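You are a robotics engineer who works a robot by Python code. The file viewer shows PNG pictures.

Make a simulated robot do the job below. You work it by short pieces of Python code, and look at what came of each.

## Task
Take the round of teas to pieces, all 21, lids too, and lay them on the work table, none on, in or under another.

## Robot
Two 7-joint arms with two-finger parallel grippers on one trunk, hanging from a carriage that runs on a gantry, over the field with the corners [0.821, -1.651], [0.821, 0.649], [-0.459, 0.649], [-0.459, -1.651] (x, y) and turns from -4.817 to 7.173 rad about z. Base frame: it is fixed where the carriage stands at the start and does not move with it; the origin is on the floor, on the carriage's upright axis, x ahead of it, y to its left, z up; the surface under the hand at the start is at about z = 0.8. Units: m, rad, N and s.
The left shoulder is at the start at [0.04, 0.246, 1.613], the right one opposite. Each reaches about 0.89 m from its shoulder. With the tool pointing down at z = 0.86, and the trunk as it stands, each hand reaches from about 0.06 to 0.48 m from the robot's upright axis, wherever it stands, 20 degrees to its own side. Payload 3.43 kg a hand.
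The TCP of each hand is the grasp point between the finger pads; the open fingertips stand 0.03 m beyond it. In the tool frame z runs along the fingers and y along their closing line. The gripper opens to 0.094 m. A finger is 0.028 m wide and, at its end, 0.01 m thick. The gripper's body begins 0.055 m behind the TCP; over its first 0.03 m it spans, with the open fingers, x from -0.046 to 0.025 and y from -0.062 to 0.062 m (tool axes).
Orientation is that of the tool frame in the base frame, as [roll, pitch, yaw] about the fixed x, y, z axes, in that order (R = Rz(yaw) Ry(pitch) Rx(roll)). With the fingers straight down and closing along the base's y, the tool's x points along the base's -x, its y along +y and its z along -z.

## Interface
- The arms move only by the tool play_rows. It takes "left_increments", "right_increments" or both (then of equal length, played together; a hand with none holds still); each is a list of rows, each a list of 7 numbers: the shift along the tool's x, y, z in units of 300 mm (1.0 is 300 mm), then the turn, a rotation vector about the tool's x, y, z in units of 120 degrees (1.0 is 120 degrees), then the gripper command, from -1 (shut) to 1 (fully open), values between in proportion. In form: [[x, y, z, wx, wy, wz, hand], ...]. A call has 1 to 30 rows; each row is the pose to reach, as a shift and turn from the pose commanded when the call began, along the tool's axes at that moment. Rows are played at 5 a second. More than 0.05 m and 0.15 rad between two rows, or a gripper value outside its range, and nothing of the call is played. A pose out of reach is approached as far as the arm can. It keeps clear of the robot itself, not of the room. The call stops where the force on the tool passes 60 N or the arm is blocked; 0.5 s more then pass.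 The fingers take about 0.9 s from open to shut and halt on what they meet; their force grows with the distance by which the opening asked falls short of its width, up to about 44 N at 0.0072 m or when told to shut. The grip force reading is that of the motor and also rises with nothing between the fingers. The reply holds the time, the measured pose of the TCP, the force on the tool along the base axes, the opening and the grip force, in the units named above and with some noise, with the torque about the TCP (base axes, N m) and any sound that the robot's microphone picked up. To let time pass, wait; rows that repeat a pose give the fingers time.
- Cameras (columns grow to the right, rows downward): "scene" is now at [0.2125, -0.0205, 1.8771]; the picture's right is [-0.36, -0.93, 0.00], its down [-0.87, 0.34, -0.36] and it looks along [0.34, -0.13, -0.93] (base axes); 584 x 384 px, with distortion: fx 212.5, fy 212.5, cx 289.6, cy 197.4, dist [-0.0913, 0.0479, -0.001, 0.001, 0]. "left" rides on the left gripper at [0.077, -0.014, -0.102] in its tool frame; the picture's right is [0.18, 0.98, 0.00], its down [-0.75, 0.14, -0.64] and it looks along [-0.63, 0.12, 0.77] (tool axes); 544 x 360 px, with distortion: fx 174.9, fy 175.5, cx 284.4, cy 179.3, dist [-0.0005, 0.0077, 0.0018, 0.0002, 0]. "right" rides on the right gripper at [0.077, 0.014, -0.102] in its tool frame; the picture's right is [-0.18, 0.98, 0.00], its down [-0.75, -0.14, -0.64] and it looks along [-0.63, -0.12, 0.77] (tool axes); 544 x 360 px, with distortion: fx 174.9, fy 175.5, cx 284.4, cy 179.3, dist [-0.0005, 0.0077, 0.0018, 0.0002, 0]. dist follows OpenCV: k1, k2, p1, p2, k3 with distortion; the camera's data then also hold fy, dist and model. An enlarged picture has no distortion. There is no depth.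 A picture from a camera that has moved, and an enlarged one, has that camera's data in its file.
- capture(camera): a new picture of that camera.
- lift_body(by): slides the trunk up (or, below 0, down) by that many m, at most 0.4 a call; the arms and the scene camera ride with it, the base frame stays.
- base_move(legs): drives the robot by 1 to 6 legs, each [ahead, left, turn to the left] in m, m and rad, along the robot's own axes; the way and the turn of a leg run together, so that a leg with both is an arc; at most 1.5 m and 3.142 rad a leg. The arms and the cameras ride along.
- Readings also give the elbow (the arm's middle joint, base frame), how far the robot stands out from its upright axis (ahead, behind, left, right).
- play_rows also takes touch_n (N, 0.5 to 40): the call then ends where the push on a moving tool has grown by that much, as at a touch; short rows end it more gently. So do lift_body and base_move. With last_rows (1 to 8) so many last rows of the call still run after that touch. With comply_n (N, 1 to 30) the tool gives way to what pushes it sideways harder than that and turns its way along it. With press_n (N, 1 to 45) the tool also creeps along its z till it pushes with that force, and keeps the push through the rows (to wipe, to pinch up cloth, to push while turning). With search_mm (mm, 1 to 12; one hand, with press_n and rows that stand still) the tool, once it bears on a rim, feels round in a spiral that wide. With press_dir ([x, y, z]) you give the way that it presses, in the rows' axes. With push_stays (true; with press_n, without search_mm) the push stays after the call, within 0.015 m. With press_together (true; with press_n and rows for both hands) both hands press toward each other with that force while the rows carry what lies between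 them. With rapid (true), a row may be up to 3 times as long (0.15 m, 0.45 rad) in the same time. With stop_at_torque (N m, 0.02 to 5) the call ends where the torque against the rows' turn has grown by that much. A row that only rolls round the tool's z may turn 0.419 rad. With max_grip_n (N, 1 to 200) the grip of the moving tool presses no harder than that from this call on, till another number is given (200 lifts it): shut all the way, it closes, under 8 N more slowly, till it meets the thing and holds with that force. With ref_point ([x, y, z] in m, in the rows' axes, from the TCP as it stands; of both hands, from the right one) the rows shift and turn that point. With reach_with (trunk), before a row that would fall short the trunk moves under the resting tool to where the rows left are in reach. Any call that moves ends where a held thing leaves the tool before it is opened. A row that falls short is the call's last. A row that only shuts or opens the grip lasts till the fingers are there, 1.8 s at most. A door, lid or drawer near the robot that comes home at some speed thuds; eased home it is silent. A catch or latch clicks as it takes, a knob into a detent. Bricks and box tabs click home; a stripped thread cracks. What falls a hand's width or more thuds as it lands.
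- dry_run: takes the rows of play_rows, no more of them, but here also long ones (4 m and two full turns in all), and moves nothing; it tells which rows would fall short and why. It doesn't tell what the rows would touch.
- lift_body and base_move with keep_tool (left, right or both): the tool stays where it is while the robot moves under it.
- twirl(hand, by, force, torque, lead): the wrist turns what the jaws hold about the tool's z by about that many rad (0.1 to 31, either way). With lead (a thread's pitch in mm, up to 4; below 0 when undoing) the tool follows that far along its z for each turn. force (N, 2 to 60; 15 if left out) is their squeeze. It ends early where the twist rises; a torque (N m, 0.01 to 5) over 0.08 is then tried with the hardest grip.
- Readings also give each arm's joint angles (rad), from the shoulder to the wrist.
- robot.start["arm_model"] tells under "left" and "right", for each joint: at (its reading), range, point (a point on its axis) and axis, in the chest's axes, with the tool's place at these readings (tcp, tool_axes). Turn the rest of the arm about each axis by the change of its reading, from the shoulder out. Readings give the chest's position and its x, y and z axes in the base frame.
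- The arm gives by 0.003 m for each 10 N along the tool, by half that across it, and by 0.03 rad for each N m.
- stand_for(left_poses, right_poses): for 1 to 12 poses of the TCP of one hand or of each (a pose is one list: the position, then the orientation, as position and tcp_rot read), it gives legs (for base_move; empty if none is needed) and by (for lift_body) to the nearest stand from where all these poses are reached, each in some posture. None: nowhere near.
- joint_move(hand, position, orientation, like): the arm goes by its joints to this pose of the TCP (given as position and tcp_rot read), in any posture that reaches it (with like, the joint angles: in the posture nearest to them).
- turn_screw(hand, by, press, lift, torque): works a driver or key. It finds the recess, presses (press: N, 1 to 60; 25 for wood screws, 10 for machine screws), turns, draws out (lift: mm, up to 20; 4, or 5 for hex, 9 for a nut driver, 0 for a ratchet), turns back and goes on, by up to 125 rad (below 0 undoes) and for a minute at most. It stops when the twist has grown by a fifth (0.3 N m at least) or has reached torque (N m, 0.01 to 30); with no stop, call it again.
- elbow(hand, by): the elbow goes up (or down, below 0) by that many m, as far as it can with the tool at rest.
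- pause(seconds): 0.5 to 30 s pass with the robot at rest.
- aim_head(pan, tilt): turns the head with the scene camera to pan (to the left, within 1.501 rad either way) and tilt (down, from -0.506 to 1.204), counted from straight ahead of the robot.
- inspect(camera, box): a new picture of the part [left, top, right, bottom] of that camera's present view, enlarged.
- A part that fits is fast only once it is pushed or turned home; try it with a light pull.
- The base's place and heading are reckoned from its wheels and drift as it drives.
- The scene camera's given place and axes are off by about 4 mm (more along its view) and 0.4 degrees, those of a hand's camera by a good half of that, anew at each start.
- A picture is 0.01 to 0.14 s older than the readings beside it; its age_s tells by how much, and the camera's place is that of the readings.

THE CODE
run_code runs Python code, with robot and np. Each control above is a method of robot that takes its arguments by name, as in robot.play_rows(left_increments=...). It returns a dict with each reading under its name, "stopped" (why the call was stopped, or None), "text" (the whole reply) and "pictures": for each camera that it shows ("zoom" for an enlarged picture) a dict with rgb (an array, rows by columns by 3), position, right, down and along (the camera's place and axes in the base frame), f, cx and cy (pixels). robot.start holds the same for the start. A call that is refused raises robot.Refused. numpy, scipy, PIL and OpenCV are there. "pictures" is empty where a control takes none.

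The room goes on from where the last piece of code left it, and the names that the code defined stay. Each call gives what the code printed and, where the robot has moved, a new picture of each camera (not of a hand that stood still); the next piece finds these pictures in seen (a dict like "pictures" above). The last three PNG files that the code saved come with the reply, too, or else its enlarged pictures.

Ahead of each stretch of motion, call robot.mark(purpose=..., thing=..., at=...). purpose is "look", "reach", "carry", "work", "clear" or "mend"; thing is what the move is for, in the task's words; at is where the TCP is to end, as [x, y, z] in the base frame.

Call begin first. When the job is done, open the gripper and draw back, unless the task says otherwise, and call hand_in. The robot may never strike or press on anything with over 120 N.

Request:
begin()

```text
The code runs in /workdir/runs/start0.
time: 0.0
left_position: [0.2199, 0.3251, 1.1518]
left_tcp_rot: [-3.142, 0.001, 3.141]
left_ft_force: [-0.2, 0.4, -0.9]
left_wrist_torque: [0.01, 0.0, 0.03]
left_gripper_width: 0.0939
left_grip_force: 0.0
left_joint angles: [-0.597, -0.073, 0.201, 2.327, 0.325, -1.737, -0.527]
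left_elbow: [-0.1258, 0.2279, 1.3148]
right_position: [0.39, 0.0406, 1.1053]
right_tcp_rot: [3.14, 0.0, -3.14]
right_ft_force: [-0.2, 0.1, -0.3]
right_wrist_torque: [-0.02, 0.03, -0.03]
right_gripper_width: 0.0939
right_grip_force: 0.0
right_joint angles: [0.138, -0.112, -0.686, 1.508, 0.017, -1.686, 0.675]
right_elbow: [0.1094, -0.1872, 1.283]
trunk travel left (down, up): [-0.766, 0.015]
robot x, y, heading: [-0.0018, 0.0015, 0.003]
stands out: [0.444, 0.196, 0.386, 0.31]
chest position: [-0.0, 0.0006, 1.6125]
chest axes: [[1.0, 0.0, 0.0], [0.0, 1.0, 0.0], [0.0, 0.0, 1.0]]
head pan, tilt: [-0.372, 1.201]
at 0 s; pictures: scene, right, left
```

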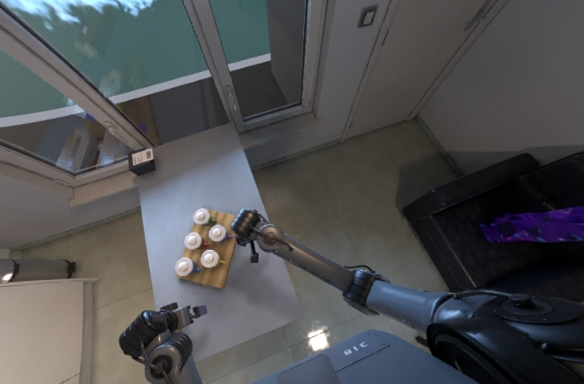

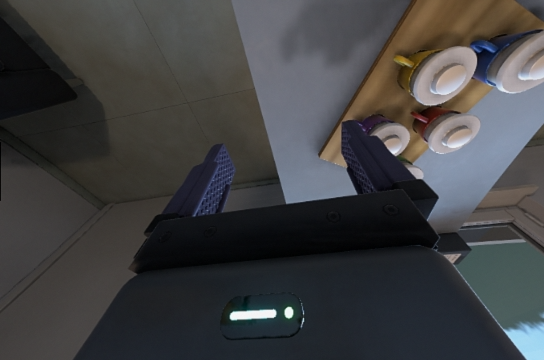

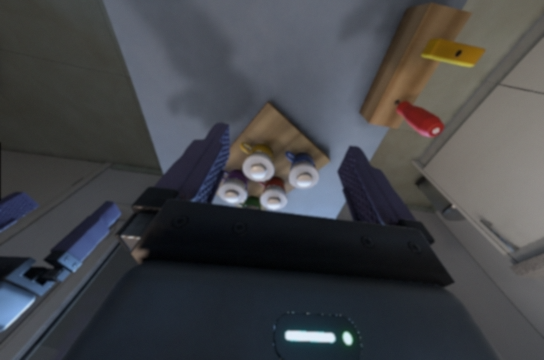

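```python
import json
print({k:v for k,v in robot.start.items() if k not in ('pictures','text')})
for k,p in robot.start['pictures'].items():
    print(k,{a:b for a,b in p.items() if a!='rgb'})
z=robot.inspect(camera='scene',box=[160,190,260,300])
print(z['text'])
z=robot.inspect(camera='right',box=[320,0,544,180])
z=robot.inspect(camera='left',box=[200,90,340,220])
```

```text
{'stopped': None, 'time': 0.0, 'left_position': [0.2199, 0.3251, 1.1518], 'left_tcp_rot': [-3.142, 0.001, 3.141], 'left_ft_force': [-0.2, 0.4, -0.9], 'left_wrist_torque': [0.01, 0.0, 0.03], 'left_gripper_width': 0.0939, 'left_grip_force': 0.0, 'left_joint angles': [-0.597, -0.073, 0.201, 2.327, 0.325, -1.737, -0.527], 'left_elbow': [-0.1258, 0.2279, 1.3148], 'right_position': [0.39, 0.0406, 1.1053], 'right_tcp_rot': [3.14, 0.0, -3.14], 'right_ft_force': [-0.2, 0.1, -0.3], 'right_wrist_torque': [-0.02, 0.03, -0.03], 'right_gripper_width': 0.0939, 'right_grip_force': 0.0, 'right_joint angles': [0.138, -0.112, -0.686, 1.508, 0.017, -1.686, 0.675], 'right_elbow': [0.1094, -0.1872, 1.283], 'trunk travel left (down, up)': [-0.766, 0.015], 'robot x, y, heading': [-0.0018, 0.0015, 0.003], 'stands out': [0.444, 0.196, 0.386, 0.31], 'chest position': [-0.0, 0.0006, 1.6125], 'chest axes': [[1.0, 0.0, 0.0], [0.0, 1.0, 0.0], [0.0, 0.0, 1.0]], 'head pan, tilt': [-0.372, 1.201], 'arm_model': {'left': {'at': [-0.59655, -0.07365, 0.20106, 2.32635, 0.32428, -1.73643, -0.52779], 'range': [[-1.15192, 2.96706], [-0.40143, 2.56563], [-2.56563, 2.56563], [0.03491, 2.51327], [-1.46608, 1.46608], [-2.00713, 2.00713], [-3.00197, 3.00197]], 'point': [[0.04, 0.1732, 0.0], [0.04, 0.2462, 0.0], [-0.0169, 0.2387, -0.0838], [-0.1247, 0.2275, -0.2971], [0.1538, 0.2854, -0.2837], [0.2204, 0.3242, -0.2708], [0.2204, 0.3242, -0.3258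]], 'axis': [[0.0, -1.0, 0.0], [0.8273, 0.0, -0.5618], [0.5602, 0.0736, 0.8251], [0.2058, -0.9772, -0.0525], [-0.1424, -0.083, 0.9863], [0.5036, -0.8639, 0.0], [0.0, 0.0, 1.0]], 'slides': [False, False, False, False, False, False, False], 'tcp': [0.2204, 0.3242, -0.4608], 'tool_axes': [[-1.0, 0.0, 0.0], [0.0, 1.0, 0.0], [0.0, 0.0, -1.0]]}, 'right': {'at': [0.1384, -0.11153, -0.68522, 1.50796, 0.01745, -1.68546, 0.67544], 'range': [[-1.15192, 2.96706], [-0.40143, 2.56563], [-2.56563, 2.56563], [0.03491, 2.51327], [-1.46608, 1.46608], [-2.00713, 2.00713], [-3.00197, 3.00197]], 'point': [[0.04, -0.1732, 0.0], [0.04, -0.2462, 0.0], [0.0539, -0.2349, -0.1], [0.1101, -0.1888, -0.3279], [0.3292, -0.0069, -0.3266], [0.3898, 0.0416, -0.3177], [0.3898, 0.0416, -0.3727]], 'axis': [[0.0, -1.0, 0.0], [-0.9904, 0.0, -0.1379], [0.137, 0.1113, -0.9843], [0.6387, -0.7694, 0.002], [0.0893, 0.0716, -0.9934], [0.6253, -0.7804, 0.0], [0.0001, 0.0001, -1.0]], 'slides': [False, False, False, False, False, False, False], 'tcp': [0.3898, 0.0416, -0.5077], 'tool_axes': [[-1.0, 0.0, -0.0001], [0.0, 1.0, 0.0001], [0.0001, 0.0001, -1.0]]}}}
scene {'position': array([ 0.2125, -0.0205,  1.8771]), 'right': array([-0.3635, -0.9316,  0.    ]), 'down': array([-0.8683,  0.3388, -0.3624]), 'along': array([ 0.3376, -0.1317, -0.932 ]), 'f': 212.5, 'cx': 289.6, 'cy': 197.4, 'fy': 212.5, 'dist': array([-0.0913,  0.0479, -0.001 ,  0.001 ,  0.    ]), 'model': 'radial', 'age_s': 0.051}
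right {'position': array([0.3142, 0.0566, 1.2064]), 'right': array([1.844e-01, 9.828e-01, 7.000e-04]), 'down': array([ 0.7539, -0.1419,  0.6415]), 'along': array([ 0.6307, -0.1177, -0.7671]), 'f': 174.9, 'cx': 284.4, 'cy': 179.3, 'fy': 175.5, 'dist': array([-0.0005,  0.0077,  0.0018,  0.0002,  0.    ]), 'model': 'radial', 'age_s': 0.031}
left {'position': array([0.1425, 0.3095, 1.2556]), 'right': array([-0.1846,  0.9828,  0.0012]), 'down': array([0.7536, 0.1408, 0.6421]), 'along': array([ 0.6308,  0.1195, -0.7667]), 'f': 174.9, 'cx': 284.4, 'cy': 179.3, 'fy': 175.5, 'dist': array([-0.0005,  0.0077,  0.0018,  0.0002,  0.    ]), 'model': 'radial', 'age_s': 0.036}
3.35 times; it has an f, cx and cy of its own
at 0 s; pictures: 002_zoom.png, 003_zoom.png, 004_zoom.png
```

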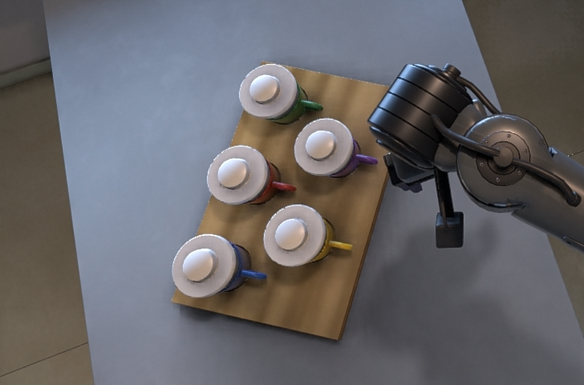

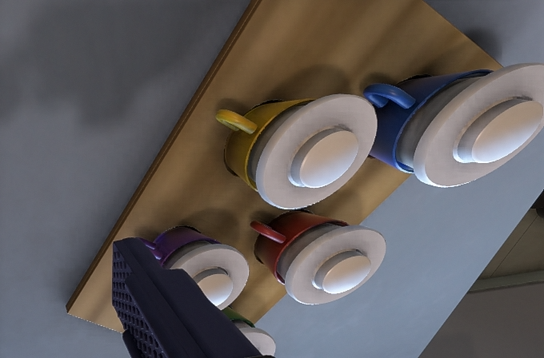

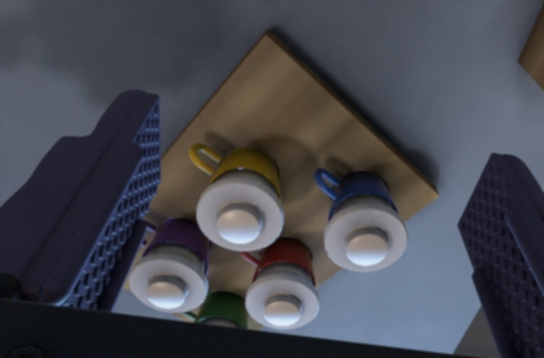

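```python
z1=robot.inspect(camera='right',box=[395,30,485,110])
z2=robot.inspect(camera='right',box=[455,20,544,100])
z3=robot.inspect(camera='scene',box=[165,225,245,285])
```

```text
at 0 s; pictures: 005_zoom.png, 006_zoom.png, 007_zoom.png
```

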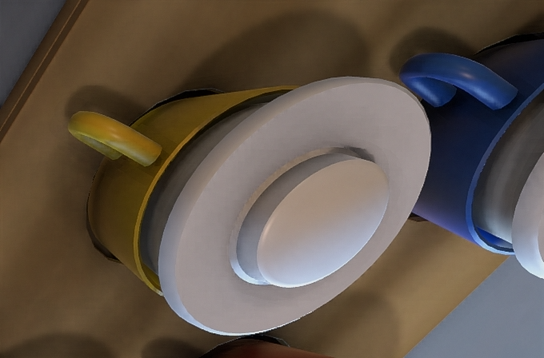

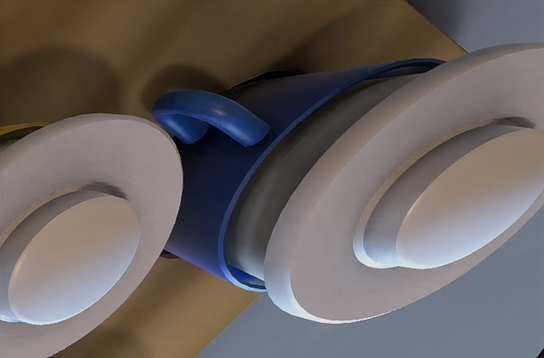

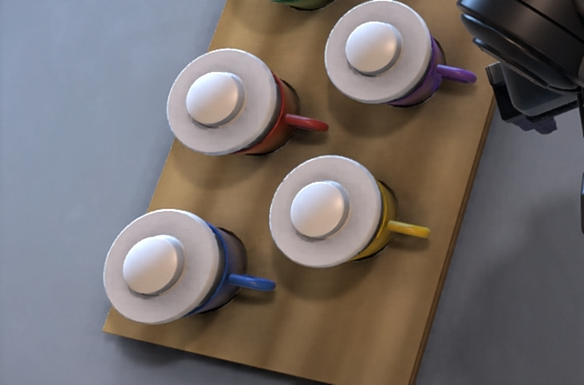

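```python
z4=robot.inspect(camera='scene',box=[90,110,340,384])
z5=robot.inspect(camera='left',box=[330,0,544,180])
z6=robot.inspect(camera='left',box=[215,135,325,215])
```

```text
at 0 s; pictures: 008_zoom.png, 009_zoom.png, 010_zoom.png
```

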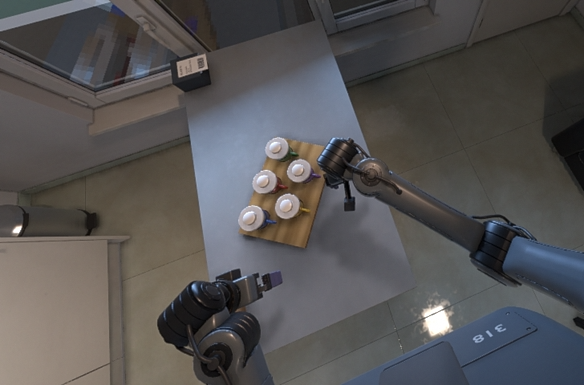

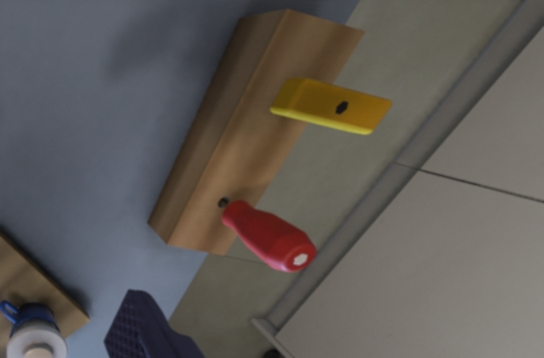

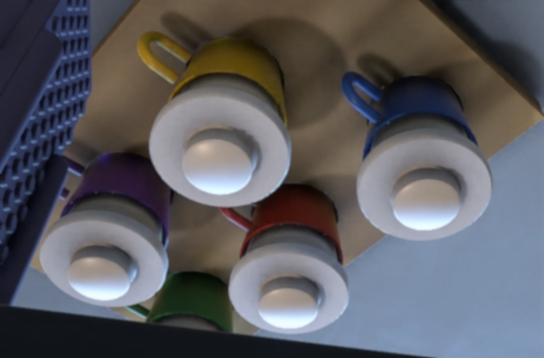

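```python
import cv2
from PIL import Image
from scipy.spatial.transform import Rotation as Rot
def ray(p,u,v):
    f=p['f']; fy=p.get('fy',f)
    if p.get('dist') is not None and np.any(p.get('dist')):
        K=np.array([[f,0,p['cx']],[0,fy,p['cy']],[0,0,1.]])
        xy=cv2.undistortPointsIter(np.array([[[u,v]]],float),K,np.array(p['dist'],float),None,None,(3,50,1e-9))[0,0]
    else: xy=[(u-p['cx'])/f,(v-p['cy'])/fy]
    d=np.array(p['along'])+xy[0]*np.array(p['right'])+xy[1]*np.array(p['down'])
    return np.array(p['position']),d/np.linalg.norm(d)
def onz(p,u,v,z):
    o,d=ray(p,u,v); return o+d*(z-o[2])/d[2]
def proj(p,P):
    P=np.atleast_2d(P)-np.array(p['position'])
    c=np.stack([P@np.array(p['right']),P@np.array(p['down']),P@np.array(p['along'])],1)
    x=c[:,0]/c[:,2]; y=c[:,1]/c[:,2]
    if p.get('dist') is not None:
        k1,k2,p1,p2,k3=p['dist']; r2=x*x+y*y; k=1+k1*r2+k2*r2**2+k3*r2**3
        x,y=x*k+2*p1*x*y+p2*(r2+2*x*x), y*k+p1*(r2+2*y*y)+2*p2*x*y
    return np.stack([p['cx']+p['f']*x,p['cy']+p.get('fy',p['f'])*y],1)
def tri(*obs):
    A=np.zeros((3,3));b=np.zeros(3);R=[]
    for p,u,v in obs:
        o,d=ray(p,u,v);M=np.eye(3)-np.outer(d,d);A+=M;b+=M@o;R.append((o,M))
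    X=np.linalg.solve(A,b)
    return X,[round(float(np.linalg.norm(M@(X-o))),4) for o,M in R]
np.set_printoptions(precision=4,suppress=True,linewidth=150)
Z1,Z2,Z3,Z4,Z5,Z6=[z['pictures']['zoom'] for z in (z1,z2,z3,z4,z5,z6)]
print({a:b for a,b in Z4.items() if a!='rgb'})
S0=robot.start['pictures']
for n,(u,v) in dict(far_r=(322,20),near_r=(414,286),near_l=(265,353),left_mid=(209,278),left_far=(184,92)).items():
    print(n,onz(Z4,u,v,0.8))
print('tray')
for (u,v) in [(239,234),(305,248),(272,137)]: print(onz(Z4,u,v,0.81))
print('knob yellow',tri((Z3,318,208),(Z1,323,222),(Z6,218,165)))
print('knob blue',tri((Z3,151,264),(Z2,478,197),(Z6,426,203)))
print('knob red',tri((Z3,213,98),(Z6,287,302)))
print('knob purple',tri((Z3,372,46),(Z6,99,274)))
print('tray corner',tri((Z3,103,331),(Z6,543,117)))
print('block', [onz(Z5,u,v,0.8) for u,v in [(148,222),(240,17)]])
print('box',[onz(Z4,u,v,0.8) for u,v in [(185,92),(211,84)]])
```

```text
{'position': array([ 0.2125, -0.0205,  1.8771]), 'right': array([-0.3635, -0.9316,  0.    ]), 'down': array([-0.8683,  0.3388, -0.3624]), 'along': array([ 0.3376, -0.1317, -0.932 ]), 'f': 285.3, 'cx': 397.1, 'cy': 122.2, 'age_s': 0.051}
far_r [ 1.2119 -0.031   0.8   ]
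near_r [ 0.0401 -0.0133  0.8   ]
near_l [0.0397 0.4839 0.8   ]
left_mid [0.3108 0.6158 0.8   ]
left_far [1.0574 0.6162 0.8   ]
tray
[0.41   0.4935 0.81  ]
[0.2829 0.2907 0.81  ]
[0.7197 0.3099 0.81  ]
knob yellow (array([0.4199, 0.2929, 0.9041]), [0.0053, 0.0047, 0.0011])
knob blue (array([0.4245, 0.4136, 0.9052]), [0.0063, 0.005, 0.0024])
knob red (array([0.5341, 0.3489, 0.8949]), [0.0008, 0.0008])
knob purple (array([0.5281, 0.2259, 0.8972]), [0.0001, 0.0001])
tray corner (array([0.418 , 0.505 , 0.7982]), [0.0035, 0.0035])
block [array([0.2601, 0.5282, 0.8   ]), array([0.0679, 0.5267, 0.8   ])]
box [array([1.0559, 0.6123, 0.8   ]), array([1.0549, 0.5045, 0.8   ])]
at 0 s; pictures: none, as the robot has not moved
```

```python
from scipy.optimize import least_squares
def circ(c,r,n=120,a0=0,a1=2*np.pi):
    a=np.linspace(a0,a1,n); return np.stack([c[0]+r*np.cos(a),c[1]+r*np.sin(a),np.full(n,c[2])],1)
def overlay(p,curves,name,scale=2):
    im=cv2.resize(np.ascontiguousarray(p['rgb']).astype(np.uint8),None,fx=scale,fy=scale,interpolation=cv2.INTER_CUBIC)
    cols=[(255,0,0),(0,255,0),(0,255,255),(255,0,255),(255,255,0),(255,128,0)]
    for i,c in enumerate(curves):
        q=(proj(p,c)+0.5)*scale-0.5
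        for x,y in q:
            if abs(x)<5000 and abs(y)<5000: cv2.circle(im,(int(round(x)),int(round(y))),1,cols[i%6],-1)
    Image.fromarray(im).save(name)
def fitc(p,pts,z):
    P=np.array([onz(p,u,v,z) for u,v in pts])[:,:2]
    A=np.c_[2*P,np.ones(len(P))]; s=np.linalg.lstsq(A,(P**2).sum(1),rcond=None)[0]
    r=np.sqrt(s[2]+s[0]**2+s[1]**2); return np.array([s[0],s[1],z]),r,np.std(np.linalg.norm(P-s[:2],axis=1))
for Z,n in ((Z1,'a'),(Z6,'b'),(Z3,'c')):
    overlay(Z,[],n+'.png')
```

```text
at 0 s; pictures: a.png, b.png, c.png
```

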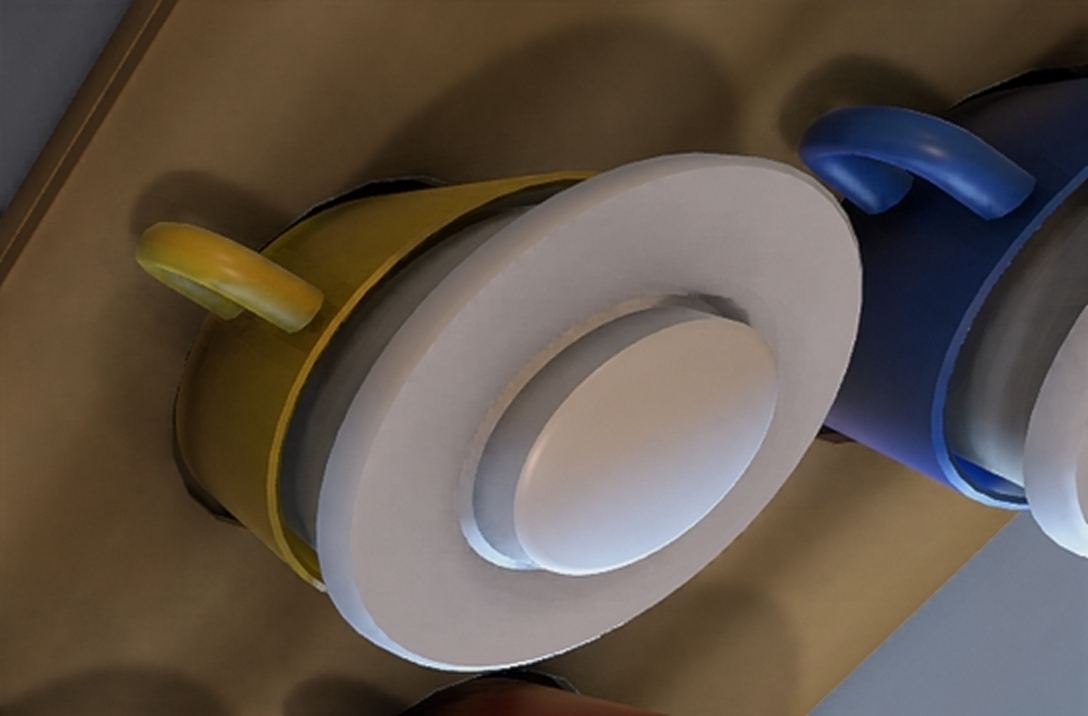

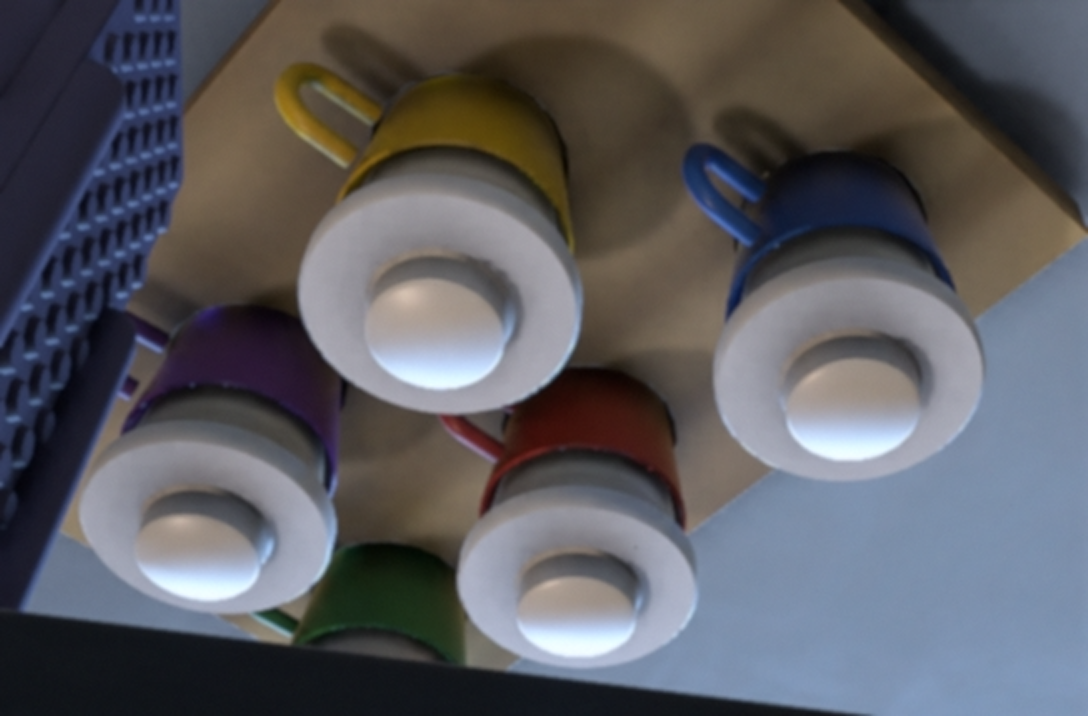

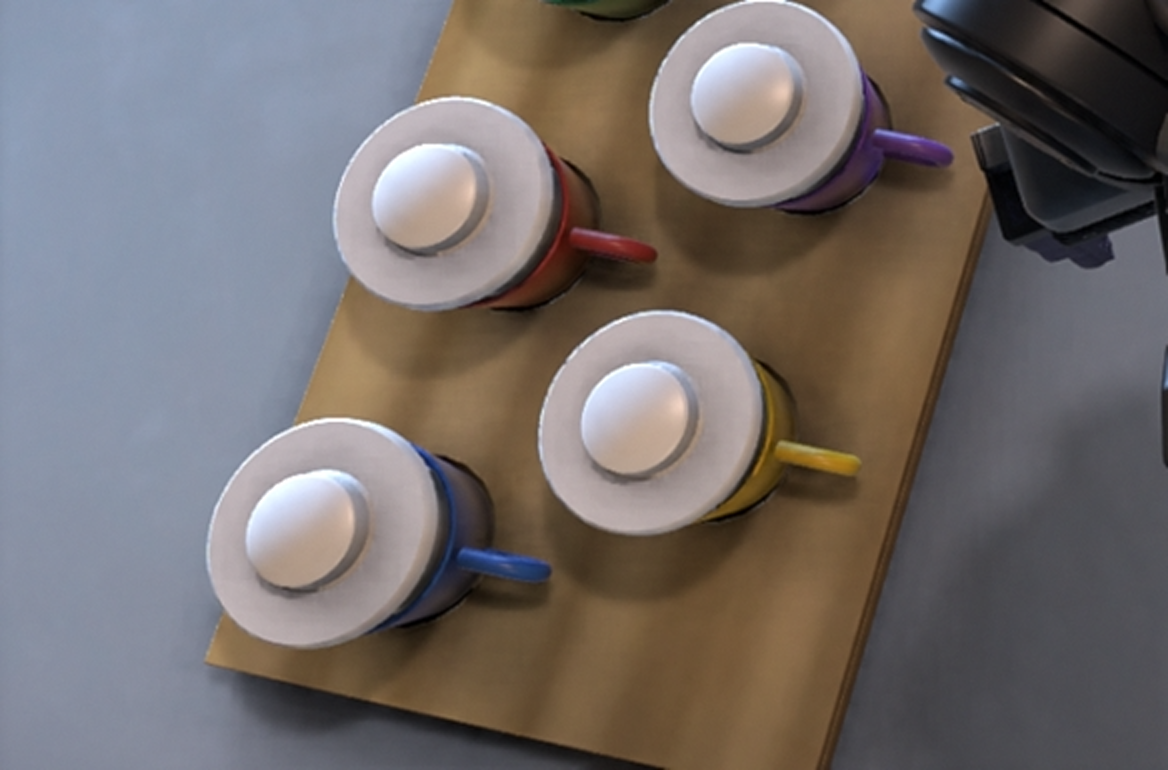

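```python
h=lambda L:[((u+0.5)/2-0.5,(v+0.5)/2-0.5) for u,v in L]
lid1=h([(862,280),(840,370),(780,470),(700,553),(600,632),(500,668),(420,662)])
knob1=h([(515,505),(545,425),(620,350),(700,318),(760,335),(778,385),(745,460),(660,543),(580,574),(530,555)])
lid6=h([(299,290),(320,355),(380,403),(440,413),(510,397),(560,355)])
lid3=h([(539,430),(560,360),(610,322),(570,503),(640,535)])
knob3=h([(581,420),(600,378),(640,362),(678,385),(688,420),(670,460),(632,476),(595,458)])
knob6=h([(364,325),(385,285),(435,268),(490,290),(506,330),(485,372),(440,389),(390,372)])
for z in (0.885,0.89,0.895,0.9,0.905,0.91):
    print(z,'lid',[ (c[:2],round(r,4)) for c,r,s in [fitc(Z1,lid1,z),fitc(Z6,lid6,z),fitc(Z3,lid3,z)]])
for z in (0.9,0.905,0.91,0.915,0.92):
    print(z,'knob',[ (c[:2],round(r,4)) for c,r,s in [fitc(Z1,knob1,z),fitc(Z6,knob6,z),fitc(Z3,knob3,z)]])
rim1=h([(590,173),(500,192),(420,245),(340,320),(290,400),(268,480),(280,550),(320,590)])
rim6=h([(340,197),(375,160),(440,140),(510,160),(555,200),(573,245)])
for z in (0.86,0.865,0.87,0.875,0.88):
    print(z,'rim',[ (c[:2],round(r,4)) for c,r,s in [fitc(Z1,rim1,z),fitc(Z6,rim6,z)]])
co1=h([(440,180),(385,178),(320,200),(200,335),(173,410),(185,485),(225,522)])
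for z in (0.8,0.81,0.82): print(z,fitc(Z1,co1,z))
print('handle',tri((Z1,*h([(298,310)])[0]),(Z6,*h([(350,158)])[0]),(Z3,*h([(780,452)])[0])))
print('handle',tri((Z1,*h([(298,310)])[0]),(Z6,*h([(350,158)])[0])))
print('handle blue',tri((Z1,*h([(1008,198)])[0]),(Z6,*h([(752,236)])[0])))
```

```text
0.885 lid [(array([0.4168, 0.2968]), np.float64(0.0418)), (array([0.4283, 0.2917]), np.float64(0.0393)), (array([0.4263, 0.2912]), np.float64(0.0407))]
0.89 lid [(array([0.4152, 0.293 ]), np.float64(0.0412)), (array([0.4244, 0.2919]), np.float64(0.0388)), (array([0.4252, 0.2896]), np.float64(0.0405))]
0.895 lid [(array([0.4136, 0.2893]), np.float64(0.0405)), (array([0.4205, 0.2921]), np.float64(0.0382)), (array([0.4241, 0.288 ]), np.float64(0.0403))]
0.9 lid [(array([0.412 , 0.2856]), np.float64(0.0399)), (array([0.4167, 0.2924]), np.float64(0.0377)), (array([0.4231, 0.2865]), np.float64(0.0401))]
0.905 lid [(array([0.4104, 0.2818]), np.float64(0.0392)), (array([0.4128, 0.2926]), np.float64(0.0372)), (array([0.422 , 0.2849]), np.float64(0.0398))]
0.91 lid [(array([0.4088, 0.2781]), np.float64(0.0386)), (array([0.409 , 0.2929]), np.float64(0.0366)), (array([0.4209, 0.2833]), np.float64(0.0396))]
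0.9 knob [(array([0.4178, 0.2978]), np.float64(0.0194)), (array([0.4229, 0.2936]), np.float64(0.0209)), (array([0.4246, 0.2919]), np.float64(0.0197))]
0.905 knob [(array([0.4161, 0.2938]), np.float64(0.0191)), (array([0.4189, 0.2938]), np.float64(0.0206)), (array([0.4235, 0.2903]), np.float64(0.0196))]
0.91 knob [(array([0.4144, 0.2899]), np.float64(0.0187)), (array([0.415, 0.294]), np.float64(0.0203)), (array([0.4224, 0.2887]), np.float64(0.0195))]
0.915 knob [(array([0.4127, 0.2859]), np.float64(0.0184)), (array([0.4111, 0.2943]), np.float64(0.02)), (array([0.4213, 0.2871]), np.float64(0.0194))]
0.92 knob [(array([0.411, 0.282]), np.float64(0.0181)), (array([0.4071, 0.2945]), np.float64(0.0197)), (array([0.4203, 0.2855]), np.float64(0.0193))]
0.86 rim [(array([0.4175, 0.295 ]), np.float64(0.0362)), (array([0.4213, 0.2939]), np.float64(0.0363))]
0.865 rim [(array([0.416 , 0.2915]), np.float64(0.0356)), (array([0.4178, 0.2941]), np.float64(0.0359))]
0.87 rim [(array([0.4146, 0.2881]), np.float64(0.0351)), (array([0.4143, 0.2943]), np.float64(0.0354))]
0.875 rim [(array([0.4131, 0.2846]), np.float64(0.0346)), (array([0.4108, 0.2945]), np.float64(0.035))]
0.88 rim [(array([0.4116, 0.2812]), np.float64(0.0341)), (array([0.4073, 0.2947]), np.float64(0.0345))]
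0.8 (array([0.4204, 0.3029, 0.8   ]), np.float64(0.03378085996657332), np.float64(0.0003797199371063679))
0.81 (array([0.4178, 0.2969, 0.81  ]), np.float64(0.032949638018577206), np.float64(0.000370376434716959))
0.82 (array([0.4152, 0.2908, 0.82  ]), np.float64(0.032118416070577124), np.float64(0.0003610329323275224))
handle (array([0.3994, 0.26  , 0.8535]), [0.0038, 0.0011, 0.0037])
handle (array([0.3966, 0.2605, 0.856 ]), [0.0017, 0.0017])
handle blue (array([0.402 , 0.3826, 0.8559]), [0.0016, 0.0016])
at 0 s; pictures: none, as the robot has not moved
```

```python
AM=robot.start['arm_model']
def fk(side,q):
    m=AM[side]; R=np.eye(3); t=np.zeros(3); pts=[]; axs=[]
    for i in range(7):
        a=np.array(m['axis'][i]); a/=np.linalg.norm(a); p=np.array(m['point'][i])
        pts.append(R@p+t); axs.append(R@a)
        Ri=Rot.from_rotvec(a*(q[i]-m['at'][i])).as_matrix()
        t=R@(p-Ri@p)+t; R=R@Ri
    return R@np.array(m['tcp'])+t, R@np.array(m['tool_axes']).T, np.array(pts), np.array(axs)
def Rdown(yaw): # yaw: direction (base) that the hand faces; tool x points the opposite way
    return Rot.from_euler('z',yaw).as_matrix()@np.diag([-1.,1,-1])
def ik(side,P,R,q0=None):
    m=AM[side]; lo,hi=np.array(m['range']).T
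    q0=np.array(m['at']) if q0 is None else q0
    mid=(lo+hi)/2
    def f(q):
        p,r,_,_=fk(side,q)
        return np.r_[(p-P)*10,Rot.from_matrix(r@R.T).as_rotvec(),0.02*((q-mid)/(hi-lo)*2)**5]
    s=least_squares(f,np.clip(q0,lo+1e-3,hi-1e-3),bounds=(lo,hi),max_nfev=40)
    return s.x,np.linalg.norm(s.fun[:6]),np.min(np.r_[s.x-lo,hi-s.x])
def evalstand(x0,y0,hd,dz,side,pts,yaw):
    Rb=Rot.from_euler('z',hd).as_matrix(); out=[]
    for P in pts:
        q,e,mg=ik(side,Rb.T@(np.array(P)-[x0,y0,1.6125+dz]),Rb.T@Rdown(yaw))
        out.append(round(float(mg),2) if e<0.01 else -1)
    return out
Lp=[(x,y,z) for x,y in [(0.11,0.07),(0.11,0.4),(0.21,0.07),(0.33,0.07),(0.42,0.41),(0.417,0.29),(0.53,0.23)] for z in (0.83,1.0)]
Rp=[(x,y,z) for x,y in [(0.8,0.07),(0.8,0.42),(1.0,0.07),(1.0,0.4),(0.53,0.35),(0.53,0.23),(0.64,0.29)] for z in (0.83,1.0)]
for x0,y0,dz in [(0.52,-0.05,-0.1),(0.52,-0.05,-0.15),(0.52,-0.1,-0.15),(0.52,-0.1,-0.2),(0.52,-0.15,-0.2)]:
    print(x0,y0,dz); print(' L',evalstand(x0,y0,np.pi/2,dz,'left',Lp,np.radians(59))); print(' R',evalstand(x0,y0,np.pi/2,dz,'right',Rp,np.radians(59)))
```

```text
0.52 -0.05 -0.1
 L [0.45, 0.13, 0.69, 0.33, 0.42, 0.06, 0.49, 0.22, 0.4, 0.33, 0.49, 0.3, 0.47, 0.3]
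 R [0.56, 0.11, 0.54, 0.32, 0.55, 0.21, 0.62, 0.35, 0.38, 0.32, 0.5, 0.3, 0.53, 0.3]
0.52 -0.05 -0.15
 L [0.39, 0.19, 0.59, 0.19, 0.34, 0.06, 0.41, 0.04, 0.42, 0.19, 0.54, 0.16, 0.48, 0.16]
 R [0.48, 0.05, 0.57, 0.18, 0.44, 0.16, 0.64, 0.22, 0.4, 0.18, 0.5, 0.16, 0.52, 0.16]
0.52 -0.1 -0.15
 L [0.47, 0.21, 0.68, 0.23, 0.49, 0.12, 0.53, 0.1, 0.39, 0.23, 0.47, 0.16, 0.43, 0.16]
 R [0.49, 0.1, 0.58, 0.22, 0.39, 0.16, 0.6, 0.27, 0.35, 0.21, 0.46, 0.16, 0.52, 0.16]
0.52 -0.1 -0.2
 L [0.24, 0.08, 0.64, 0.1, 0.47, -1, 0.47, -1, 0.39, 0.1, 0.43, 0.02, 0.42, 0.03]
 R [0.43, -1, 0.56, 0.09, 0.13, 0.03, 0.64, 0.14, 0.36, 0.08, 0.44, 0.02, 0.44, 0.02]
0.52 -0.15 -0.2
 L [0.27, 0.05, 0.66, 0.17, 0.43, 0.06, 0.57, 0.05, 0.37, 0.17, 0.42, 0.04, 0.37, 0.04]
 R [0.4, 0.04, 0.56, 0.16, 0.21, 0.02, 0.54, 0.21, 0.31, 0.13, 0.39, 0.04, 0.4, 0.04]
at 0 s; pictures: none, as the robot has not moved
```

```python
for x0,y0,dz in [(0.52,-0.05,-0.0),(0.52,-0.05,-0.05),(0.52,-0.05,-0.08),(0.54,-0.08,-0.08),(0.54,-0.1,-0.1)]:
    print(x0,y0,dz); print(' L',evalstand(x0,y0,np.pi/2,dz,'left',Lp,np.radians(59))); print(' R',evalstand(x0,y0,np.pi/2,dz,'right',Rp,np.radians(59)))
zz=robot.inspect(camera='scene',box=[110,110,270,215])
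zz=robot.inspect(camera='scene',box=[130,260,320,384])
```

```text
0.52 -0.05 -0.0
 L [0.53, 0.33, -1, 0.65, 0.51, 0.32, 0.55, 0.4, -1, 0.4, 0.39, 0.5, 0.28, 0.5]
 R [0.8, 0.33, -1, 0.55, 0.77, 0.25, -1, 0.58, -1, 0.4, 0.35, 0.5, 0.48, 0.55]
0.52 -0.05 -0.05
 L [0.49, -1, 0.34, 0.48, 0.52, 0.29, 0.56, 0.35, 0.25, 0.38, 0.45, 0.44, 0.42, 0.44]
 R [0.7, 0.28, 0.44, 0.43, 0.64, 0.11, -1, 0.49, 0.24, 0.34, 0.46, 0.44, 0.53, 0.44]
0.52 -0.05 -0.08
 L [0.5, 0.06, 0.63, 0.38, 0.46, 0.15, 0.54, 0.27, 0.38, 0.35, 0.45, 0.36, 0.49, 0.36]
 R [0.62, 0.24, 0.58, 0.37, 0.57, 0.17, 0.4, 0.43, 0.35, 0.35, 0.49, 0.36, 0.51, 0.36]
0.54 -0.08 -0.08
 L [0.54, 0.16, 0.32, 0.44, 0.53, 0.08, 0.55, 0.29, 0.35, 0.34, 0.48, 0.35, 0.42, 0.36]
 R [0.58, 0.26, 0.49, 0.4, 0.62, 0.2, -1, 0.47, 0.2, 0.28, 0.43, 0.36, 0.51, 0.35]
0.54 -0.1 -0.1
 L [0.57, 0.26, 0.36, 0.4, 0.55, 0.3, 0.56, 0.24, 0.35, 0.33, 0.46, 0.3, 0.43, 0.3]
 R [0.61, 0.26, 0.49, 0.36, 0.57, 0.28, -1, 0.42, 0.21, 0.26, 0.41, 0.3, 0.48, 0.3]
at 0 s; pictures: 011_zoom.png, 012_zoom.png
```

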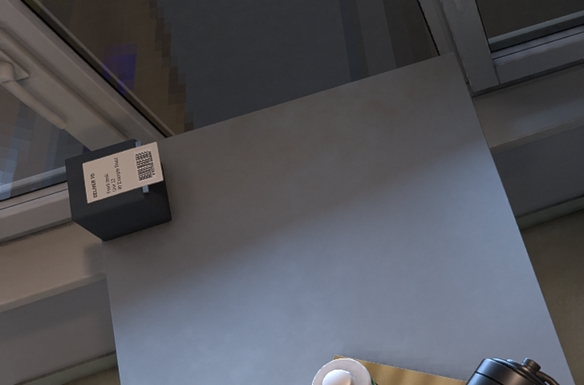

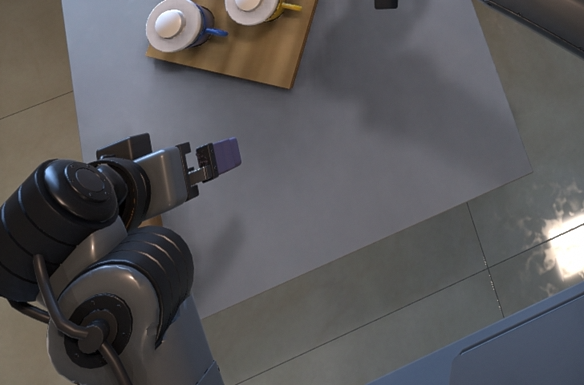

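```python
robot.mark(purpose='reach',thing='the round of teas',at=[0.48,0.32,1.005])
r=robot.base_move(legs=[[0.354,-0.466,1.568]])
print(r['text'])
if r['stopped'] is None and abs(r['robot x, y, heading'][0]-0.52)<0.05:
    r=robot.lift_body(by=-0.1)
    r=robot.aim_head(pan=0.0,tilt=1.204)
    print(r['text'])
```

```text
time: 4.3
left_position: [0.1863, 0.1549, 1.1525]
left_tcp_rot: [3.141, -0.001, -1.565]
left_ft_force: [0.4, 0.4, -0.4]
left_wrist_torque: [0.01, 0.01, -0.01]
left_gripper_width: 0.0939
left_grip_force: 0.0
left_joint angles: [-0.597, -0.073, 0.201, 2.327, 0.325, -1.737, -0.527]
left_elbow: [0.2862, -0.1925, 1.3174]
right_position: [0.4678, 0.3249, 1.1052]
right_tcp_rot: [3.141, 0.0, -1.564]
right_ft_force: [0.0, 0.1, 0.2]
right_wrist_torque: [0.02, 0.01, 0.03]
right_gripper_width: 0.0939
right_grip_force: 0.1
right_joint angles: [0.138, -0.112, -0.686, 1.508, 0.017, -1.686, 0.675]
right_elbow: [0.7015, 0.0441, 1.2845]
trunk travel left (down, up): [-0.766, 0.015]
robot x, y, heading: [0.5143, -0.0658, 1.576]
stands out: [0.444, 0.196, 0.386, 0.309]
chest position: [0.5128, -0.0631, 1.614]
chest axes: [[-0.0069, 1.0, -0.0001], [-1.0, -0.0069, 0.0001], [0.0001, 0.0001, 1.0]]
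head pan, tilt: [-0.372, 1.201]
cut short: leg 1
time: 7.3
left_position: [0.1875, 0.1533, 1.0533]
left_tcp_rot: [3.141, -0.001, -1.565]
left_ft_force: [0.1, 0.3, 0.6]
left_wrist_torque: [0.02, -0.01, -0.02]
left_gripper_width: 0.0939
left_grip_force: 0.0
left_joint angles: [-0.597, -0.077, 0.202, 2.321, 0.323, -1.731, -0.529]
left_elbow: [0.286, -0.1897, 1.218]
right_position: [0.4682, 0.3258, 1.0053]
right_tcp_rot: [3.141, 0.0, -1.564]
right_ft_force: [-0.1, -0.9, -0.3]
right_wrist_torque: [0.02, -0.01, 0.0]
right_gripper_width: 0.0939
right_grip_force: 0.0
right_joint angles: [0.138, -0.112, -0.686, 1.503, 0.016, -1.681, 0.677]
right_elbow: [0.7035, 0.0469, 1.1882]
trunk travel left (down, up): [-0.666, 0.115]
robot x, y, heading: [0.5145, -0.0657, 1.576]
stands out: [0.444, 0.196, 0.386, 0.31]
chest position: [0.5124, -0.0647, 1.5143]
chest axes: [[-0.0071, 1.0, 0.0], [-1.0, -0.0071, 0.0], [0.0, 0.0, 1.0]]
head pan, tilt: [0.0, 1.201]
at 7 s; pictures: scene, right, left
```

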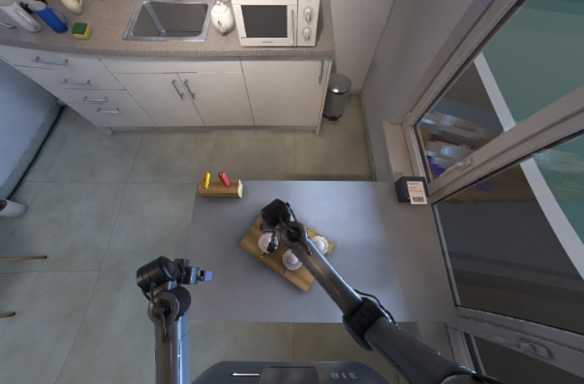

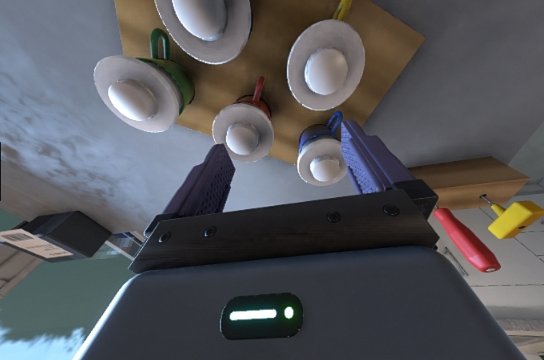

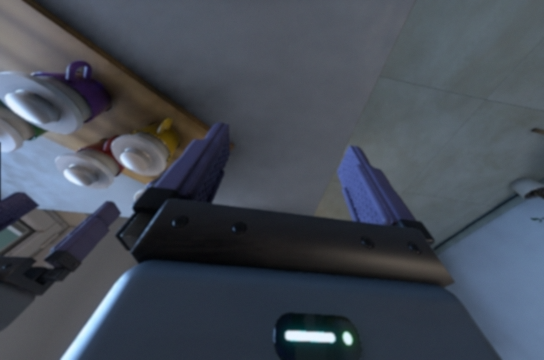

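```python
V1=dict(seen)
def zoom(cam,box): return robot.inspect(camera=cam,box=[int(b) for b in box])['pictures']['zoom']
Ry=zoom('right',[255,0,415,115]); Rg=zoom('right',[70,20,240,140]); Rr=zoom('right',[195,70,365,195])
overlay(Ry,[],'a.png');overlay(Rg,[],'b.png');overlay(Rr,[],'c.png')
```

```text
at 7 s; pictures: a.png, b.png, c.png
```

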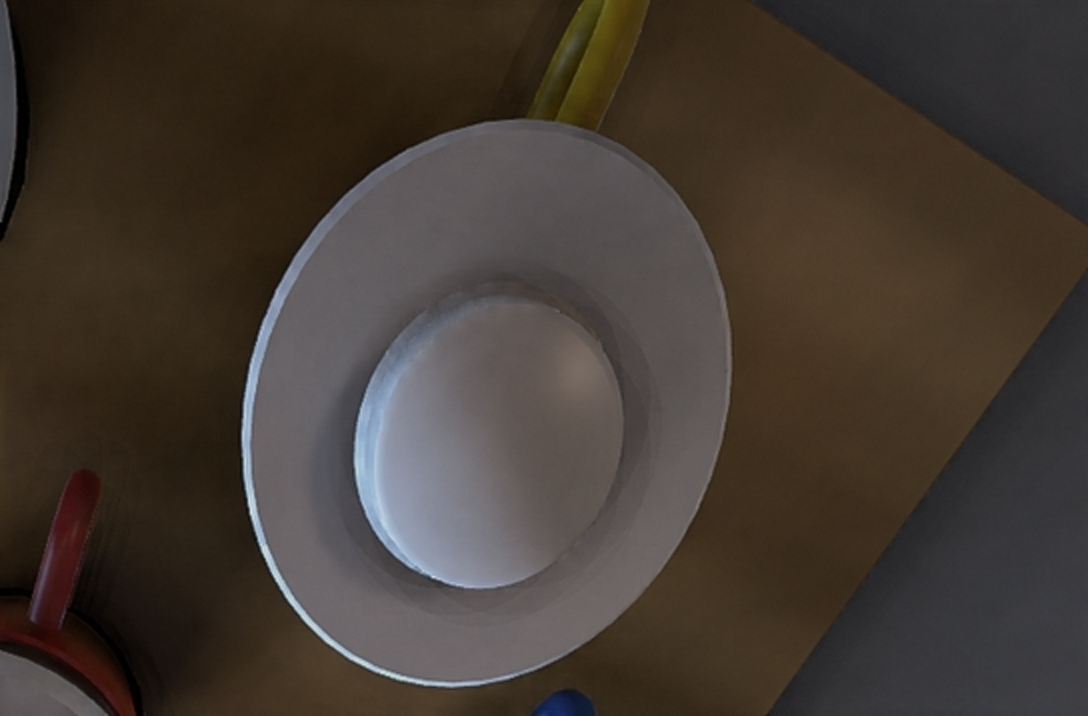

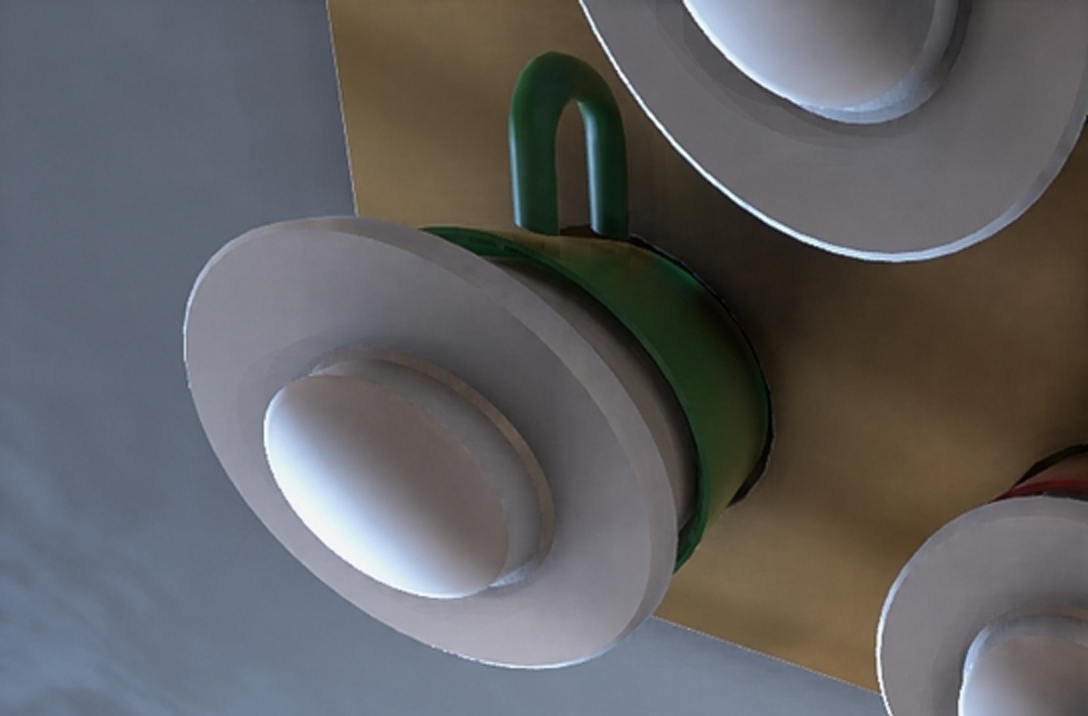

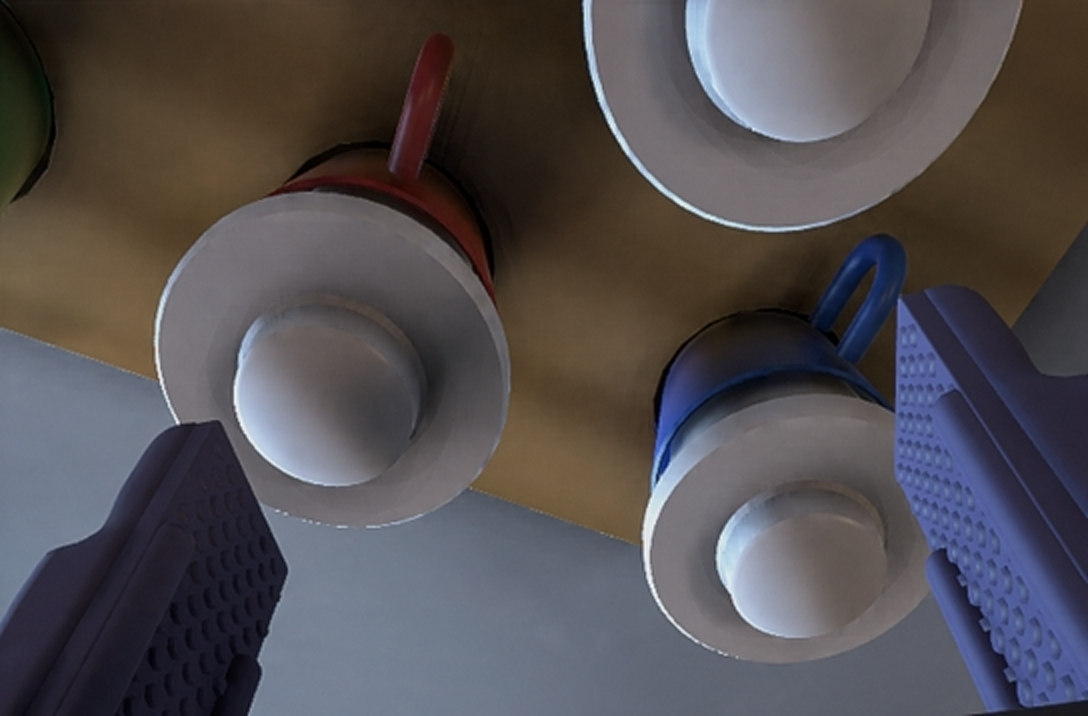

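```python
La=zoom('left',[0,50,200,200]); Sa=zoom('scene',[228,200,348,300]); Sb=zoom('scene',[170,160,470,340])
overlay(La,[],'a.png');overlay(Sa,[],'b.png');overlay(Sb,[],'c.png')
```

```text
at 7 s; pictures: a.png, b.png, c.png
```

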